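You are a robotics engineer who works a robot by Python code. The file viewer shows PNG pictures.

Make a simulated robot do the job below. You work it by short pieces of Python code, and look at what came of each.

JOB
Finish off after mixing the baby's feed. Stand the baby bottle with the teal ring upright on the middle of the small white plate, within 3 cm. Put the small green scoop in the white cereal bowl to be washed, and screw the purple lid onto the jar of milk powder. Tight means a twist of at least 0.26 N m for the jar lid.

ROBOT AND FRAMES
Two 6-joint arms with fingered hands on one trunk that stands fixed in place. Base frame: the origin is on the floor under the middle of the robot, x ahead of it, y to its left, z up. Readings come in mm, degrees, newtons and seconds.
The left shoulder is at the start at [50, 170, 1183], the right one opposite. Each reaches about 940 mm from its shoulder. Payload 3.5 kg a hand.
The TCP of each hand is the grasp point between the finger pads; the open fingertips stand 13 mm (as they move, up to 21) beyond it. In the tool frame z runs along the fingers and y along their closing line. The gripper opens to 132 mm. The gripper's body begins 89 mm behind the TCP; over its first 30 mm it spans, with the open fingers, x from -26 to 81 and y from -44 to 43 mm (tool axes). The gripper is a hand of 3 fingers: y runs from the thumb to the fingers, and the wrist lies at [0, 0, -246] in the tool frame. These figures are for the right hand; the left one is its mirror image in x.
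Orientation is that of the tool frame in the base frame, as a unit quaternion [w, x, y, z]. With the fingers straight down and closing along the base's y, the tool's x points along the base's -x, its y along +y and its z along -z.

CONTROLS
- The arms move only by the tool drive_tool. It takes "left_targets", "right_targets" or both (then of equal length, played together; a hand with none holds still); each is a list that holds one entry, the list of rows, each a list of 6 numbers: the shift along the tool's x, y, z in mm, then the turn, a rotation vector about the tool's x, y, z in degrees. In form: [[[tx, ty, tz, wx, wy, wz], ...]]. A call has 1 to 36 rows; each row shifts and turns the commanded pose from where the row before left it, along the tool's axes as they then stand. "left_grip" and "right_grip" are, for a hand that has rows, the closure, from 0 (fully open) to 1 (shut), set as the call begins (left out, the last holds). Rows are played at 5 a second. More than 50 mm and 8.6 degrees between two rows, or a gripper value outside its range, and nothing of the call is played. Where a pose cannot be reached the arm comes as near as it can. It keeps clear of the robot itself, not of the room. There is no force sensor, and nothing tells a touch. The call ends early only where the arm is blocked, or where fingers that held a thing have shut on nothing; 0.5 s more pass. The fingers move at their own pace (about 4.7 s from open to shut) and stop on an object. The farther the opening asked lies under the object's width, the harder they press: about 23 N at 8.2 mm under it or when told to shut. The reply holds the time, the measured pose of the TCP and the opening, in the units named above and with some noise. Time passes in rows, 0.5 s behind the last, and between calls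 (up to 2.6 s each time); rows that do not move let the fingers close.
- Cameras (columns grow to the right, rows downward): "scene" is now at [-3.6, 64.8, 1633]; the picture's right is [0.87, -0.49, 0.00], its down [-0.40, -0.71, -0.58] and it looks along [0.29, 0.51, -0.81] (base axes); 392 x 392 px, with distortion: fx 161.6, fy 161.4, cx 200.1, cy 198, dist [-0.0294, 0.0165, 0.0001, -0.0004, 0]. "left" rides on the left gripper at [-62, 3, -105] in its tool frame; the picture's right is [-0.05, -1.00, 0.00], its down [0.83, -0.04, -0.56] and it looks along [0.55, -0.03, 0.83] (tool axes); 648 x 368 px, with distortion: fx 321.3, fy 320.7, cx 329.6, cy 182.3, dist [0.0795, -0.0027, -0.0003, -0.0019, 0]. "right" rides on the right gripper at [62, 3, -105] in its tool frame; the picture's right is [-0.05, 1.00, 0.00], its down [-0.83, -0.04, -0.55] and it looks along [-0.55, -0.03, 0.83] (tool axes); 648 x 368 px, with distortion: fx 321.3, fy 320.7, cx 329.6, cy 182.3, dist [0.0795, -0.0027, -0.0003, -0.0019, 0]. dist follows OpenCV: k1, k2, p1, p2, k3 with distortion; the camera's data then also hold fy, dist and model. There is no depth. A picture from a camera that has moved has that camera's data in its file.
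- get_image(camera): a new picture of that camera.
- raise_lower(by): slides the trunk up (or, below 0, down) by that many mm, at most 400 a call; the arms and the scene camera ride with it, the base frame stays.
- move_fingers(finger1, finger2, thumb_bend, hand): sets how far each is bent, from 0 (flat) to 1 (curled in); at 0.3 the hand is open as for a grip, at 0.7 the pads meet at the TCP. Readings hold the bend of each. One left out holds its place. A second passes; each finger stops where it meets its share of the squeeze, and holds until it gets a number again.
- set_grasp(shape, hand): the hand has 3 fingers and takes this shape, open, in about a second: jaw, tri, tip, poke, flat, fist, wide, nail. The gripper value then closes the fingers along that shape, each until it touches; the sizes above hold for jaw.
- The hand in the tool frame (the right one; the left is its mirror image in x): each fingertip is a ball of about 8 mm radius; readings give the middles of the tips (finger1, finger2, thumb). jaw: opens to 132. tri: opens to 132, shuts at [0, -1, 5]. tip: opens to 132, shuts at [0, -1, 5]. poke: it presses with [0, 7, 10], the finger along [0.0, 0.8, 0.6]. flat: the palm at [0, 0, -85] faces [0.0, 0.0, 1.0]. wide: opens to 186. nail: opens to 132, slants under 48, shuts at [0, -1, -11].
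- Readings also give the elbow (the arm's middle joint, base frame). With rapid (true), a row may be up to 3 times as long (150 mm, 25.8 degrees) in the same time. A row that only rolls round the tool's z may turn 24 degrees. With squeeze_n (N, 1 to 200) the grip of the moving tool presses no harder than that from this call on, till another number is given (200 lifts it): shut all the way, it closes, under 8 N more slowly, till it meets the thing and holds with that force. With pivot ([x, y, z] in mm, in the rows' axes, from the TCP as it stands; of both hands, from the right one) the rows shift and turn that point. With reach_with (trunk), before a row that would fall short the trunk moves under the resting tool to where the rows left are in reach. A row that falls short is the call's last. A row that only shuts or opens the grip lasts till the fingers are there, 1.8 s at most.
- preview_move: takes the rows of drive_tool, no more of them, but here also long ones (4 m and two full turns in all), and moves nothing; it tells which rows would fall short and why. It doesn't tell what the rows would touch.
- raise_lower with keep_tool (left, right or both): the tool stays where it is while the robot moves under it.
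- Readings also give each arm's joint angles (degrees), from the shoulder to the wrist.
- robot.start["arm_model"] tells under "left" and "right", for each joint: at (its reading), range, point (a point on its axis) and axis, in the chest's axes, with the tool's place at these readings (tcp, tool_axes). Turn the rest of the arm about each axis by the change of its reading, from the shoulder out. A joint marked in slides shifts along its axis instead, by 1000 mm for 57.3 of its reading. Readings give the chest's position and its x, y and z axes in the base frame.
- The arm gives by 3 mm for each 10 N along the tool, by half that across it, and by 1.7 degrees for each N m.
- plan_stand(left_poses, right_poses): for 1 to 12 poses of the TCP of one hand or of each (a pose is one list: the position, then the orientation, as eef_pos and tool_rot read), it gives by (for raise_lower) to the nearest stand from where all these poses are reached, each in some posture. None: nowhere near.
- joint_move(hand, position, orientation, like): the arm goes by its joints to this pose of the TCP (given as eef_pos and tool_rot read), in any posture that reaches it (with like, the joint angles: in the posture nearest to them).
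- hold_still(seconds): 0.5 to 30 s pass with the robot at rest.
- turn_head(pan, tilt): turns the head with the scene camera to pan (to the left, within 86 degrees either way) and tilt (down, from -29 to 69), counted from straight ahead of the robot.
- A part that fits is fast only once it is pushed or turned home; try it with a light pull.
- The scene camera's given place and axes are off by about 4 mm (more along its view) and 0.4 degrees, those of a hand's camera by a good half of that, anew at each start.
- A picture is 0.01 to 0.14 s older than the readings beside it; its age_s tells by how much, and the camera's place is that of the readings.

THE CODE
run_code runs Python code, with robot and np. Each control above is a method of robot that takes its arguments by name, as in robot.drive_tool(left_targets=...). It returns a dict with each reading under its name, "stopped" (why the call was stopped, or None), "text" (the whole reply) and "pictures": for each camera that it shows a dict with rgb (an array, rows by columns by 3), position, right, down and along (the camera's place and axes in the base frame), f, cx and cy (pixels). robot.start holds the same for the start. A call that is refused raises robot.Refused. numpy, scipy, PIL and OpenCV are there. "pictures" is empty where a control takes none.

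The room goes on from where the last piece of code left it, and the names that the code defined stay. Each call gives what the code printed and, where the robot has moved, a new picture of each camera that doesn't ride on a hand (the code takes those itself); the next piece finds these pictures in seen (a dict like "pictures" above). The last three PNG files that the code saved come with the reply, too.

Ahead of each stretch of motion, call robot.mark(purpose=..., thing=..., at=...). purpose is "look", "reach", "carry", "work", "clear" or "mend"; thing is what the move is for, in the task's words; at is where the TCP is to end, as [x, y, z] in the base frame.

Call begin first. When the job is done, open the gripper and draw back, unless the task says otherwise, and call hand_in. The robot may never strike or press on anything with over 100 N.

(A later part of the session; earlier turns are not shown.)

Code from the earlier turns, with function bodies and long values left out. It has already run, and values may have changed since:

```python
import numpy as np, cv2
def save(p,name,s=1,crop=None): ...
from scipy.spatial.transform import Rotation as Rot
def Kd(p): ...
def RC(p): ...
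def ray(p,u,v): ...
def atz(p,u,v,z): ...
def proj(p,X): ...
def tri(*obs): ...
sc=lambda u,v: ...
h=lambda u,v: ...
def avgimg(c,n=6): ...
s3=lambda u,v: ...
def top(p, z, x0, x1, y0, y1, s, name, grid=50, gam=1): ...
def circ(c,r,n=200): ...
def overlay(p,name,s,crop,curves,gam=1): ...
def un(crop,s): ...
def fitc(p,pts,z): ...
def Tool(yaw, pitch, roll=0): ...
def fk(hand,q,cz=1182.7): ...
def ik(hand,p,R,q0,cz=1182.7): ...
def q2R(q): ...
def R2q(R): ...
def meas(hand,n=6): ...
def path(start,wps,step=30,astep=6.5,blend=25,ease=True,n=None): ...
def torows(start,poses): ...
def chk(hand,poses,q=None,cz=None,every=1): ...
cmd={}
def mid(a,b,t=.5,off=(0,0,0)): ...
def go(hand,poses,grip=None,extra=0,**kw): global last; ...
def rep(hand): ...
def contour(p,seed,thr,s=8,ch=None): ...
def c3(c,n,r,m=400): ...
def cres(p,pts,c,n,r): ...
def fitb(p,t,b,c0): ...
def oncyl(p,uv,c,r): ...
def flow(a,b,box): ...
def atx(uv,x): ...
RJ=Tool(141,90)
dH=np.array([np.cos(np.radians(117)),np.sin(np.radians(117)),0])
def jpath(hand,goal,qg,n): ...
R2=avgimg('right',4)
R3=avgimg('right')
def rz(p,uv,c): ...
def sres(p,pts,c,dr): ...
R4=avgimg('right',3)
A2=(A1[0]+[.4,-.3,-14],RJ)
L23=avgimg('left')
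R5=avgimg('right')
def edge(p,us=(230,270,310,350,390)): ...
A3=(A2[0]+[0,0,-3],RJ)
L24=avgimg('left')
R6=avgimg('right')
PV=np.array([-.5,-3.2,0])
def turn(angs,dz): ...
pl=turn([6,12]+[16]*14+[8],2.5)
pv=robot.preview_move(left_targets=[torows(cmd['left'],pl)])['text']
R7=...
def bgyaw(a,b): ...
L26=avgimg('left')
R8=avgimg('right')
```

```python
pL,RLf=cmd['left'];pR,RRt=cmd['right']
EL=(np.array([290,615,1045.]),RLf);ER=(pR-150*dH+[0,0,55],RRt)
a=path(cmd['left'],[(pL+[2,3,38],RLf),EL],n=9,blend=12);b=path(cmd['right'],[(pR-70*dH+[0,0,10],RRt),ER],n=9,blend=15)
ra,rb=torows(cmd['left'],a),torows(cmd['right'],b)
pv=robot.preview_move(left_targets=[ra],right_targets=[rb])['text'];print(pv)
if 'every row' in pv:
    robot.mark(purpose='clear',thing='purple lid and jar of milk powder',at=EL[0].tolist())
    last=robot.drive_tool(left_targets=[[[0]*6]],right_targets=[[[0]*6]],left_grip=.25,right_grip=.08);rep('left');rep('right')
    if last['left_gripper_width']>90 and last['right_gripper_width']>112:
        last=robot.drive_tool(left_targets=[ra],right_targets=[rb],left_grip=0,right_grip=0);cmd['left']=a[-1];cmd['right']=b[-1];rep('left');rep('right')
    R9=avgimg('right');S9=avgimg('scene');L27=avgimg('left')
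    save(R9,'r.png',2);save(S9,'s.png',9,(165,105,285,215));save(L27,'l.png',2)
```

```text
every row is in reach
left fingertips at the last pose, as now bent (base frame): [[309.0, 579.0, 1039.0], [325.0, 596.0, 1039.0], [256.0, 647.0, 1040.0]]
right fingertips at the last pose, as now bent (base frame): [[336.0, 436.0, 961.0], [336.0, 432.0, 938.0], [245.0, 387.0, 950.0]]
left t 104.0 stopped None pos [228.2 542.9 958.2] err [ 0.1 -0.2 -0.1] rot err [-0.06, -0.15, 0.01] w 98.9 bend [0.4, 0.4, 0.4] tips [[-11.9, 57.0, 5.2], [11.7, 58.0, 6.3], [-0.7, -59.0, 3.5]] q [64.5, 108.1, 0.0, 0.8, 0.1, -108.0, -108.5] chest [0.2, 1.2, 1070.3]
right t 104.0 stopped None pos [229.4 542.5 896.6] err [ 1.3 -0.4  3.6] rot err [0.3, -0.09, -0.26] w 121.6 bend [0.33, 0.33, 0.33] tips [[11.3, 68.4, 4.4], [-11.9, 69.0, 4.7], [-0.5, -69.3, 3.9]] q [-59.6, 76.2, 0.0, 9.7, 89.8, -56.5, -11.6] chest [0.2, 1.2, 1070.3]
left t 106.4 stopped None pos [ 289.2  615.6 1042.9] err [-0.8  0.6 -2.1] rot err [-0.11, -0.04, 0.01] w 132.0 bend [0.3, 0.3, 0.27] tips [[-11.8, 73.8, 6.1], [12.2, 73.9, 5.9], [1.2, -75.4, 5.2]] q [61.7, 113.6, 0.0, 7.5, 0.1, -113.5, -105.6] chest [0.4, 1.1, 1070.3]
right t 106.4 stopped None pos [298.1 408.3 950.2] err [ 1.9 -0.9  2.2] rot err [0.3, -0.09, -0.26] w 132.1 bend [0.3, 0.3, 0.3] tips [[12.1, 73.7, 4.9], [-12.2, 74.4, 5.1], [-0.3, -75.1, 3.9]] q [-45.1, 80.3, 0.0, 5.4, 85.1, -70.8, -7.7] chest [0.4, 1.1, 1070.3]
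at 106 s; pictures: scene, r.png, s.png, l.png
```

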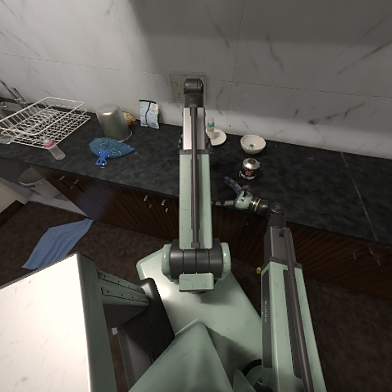

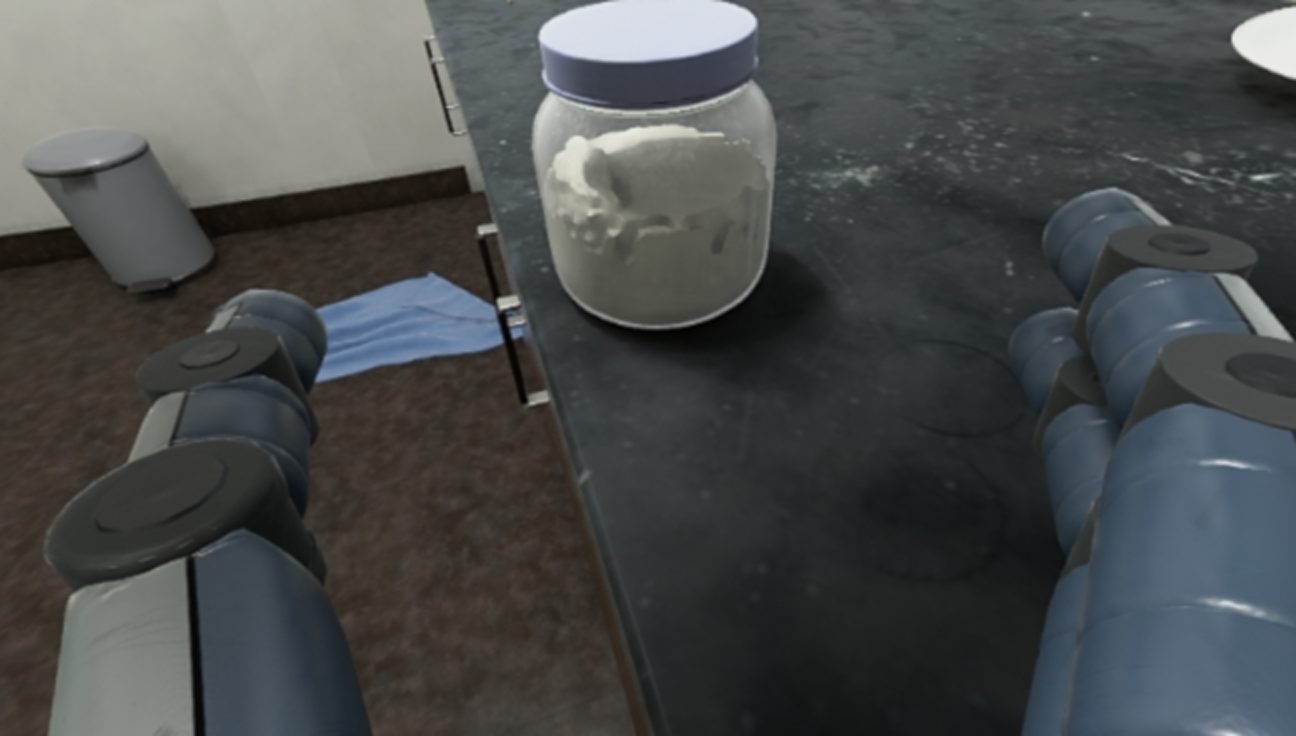

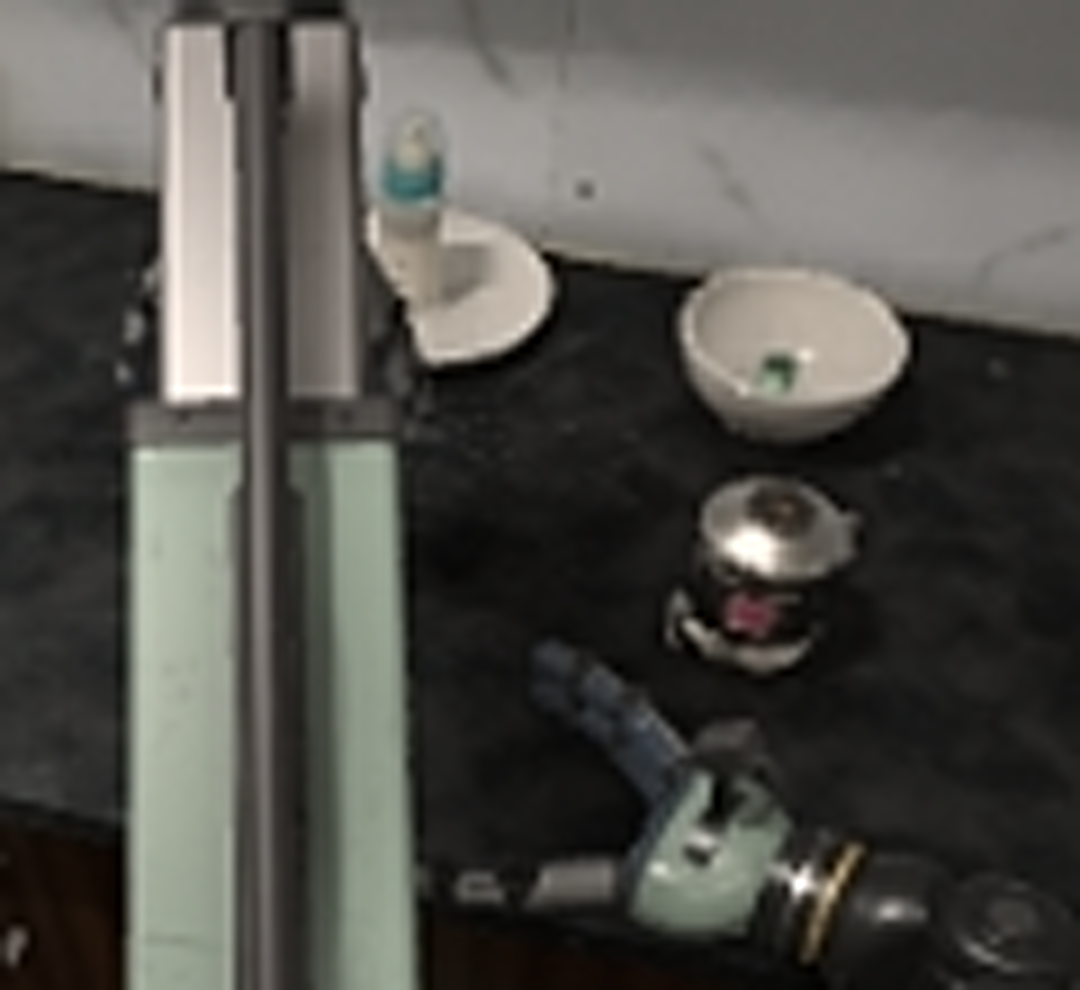

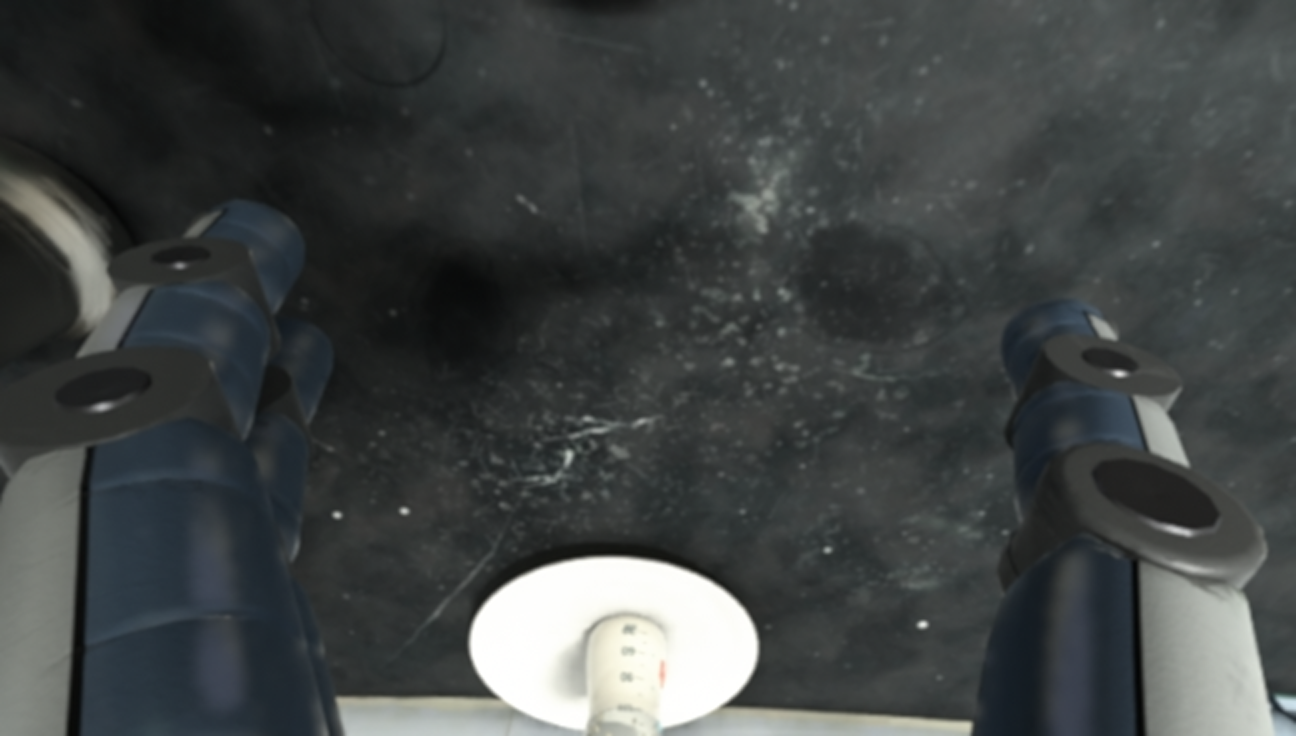

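```python
pc=fitc(L27,[h(*q) for q in [(470,640),(490,595),(545,565),(615,556),(690,568),(742,603),(759,648),(735,695),(680,724),(550,721),(492,689)]],878)[0]
bc=fitc(L27,[h(*q) for q in [(585,650),(593,628),(610,617),(630,614),(652,621),(666,638),(669,652)]],870)[0]
print(pc,bc,np.linalg.norm(pc[:2]-bc[:2]))
```

```text
[550.9 868.6 101.7] [545.8 873.7  30.9] 7.278771666420335
at 106 s; pictures: none, as the robot has not moved
```

Request:
hand_in()

```text
Handed in.
```

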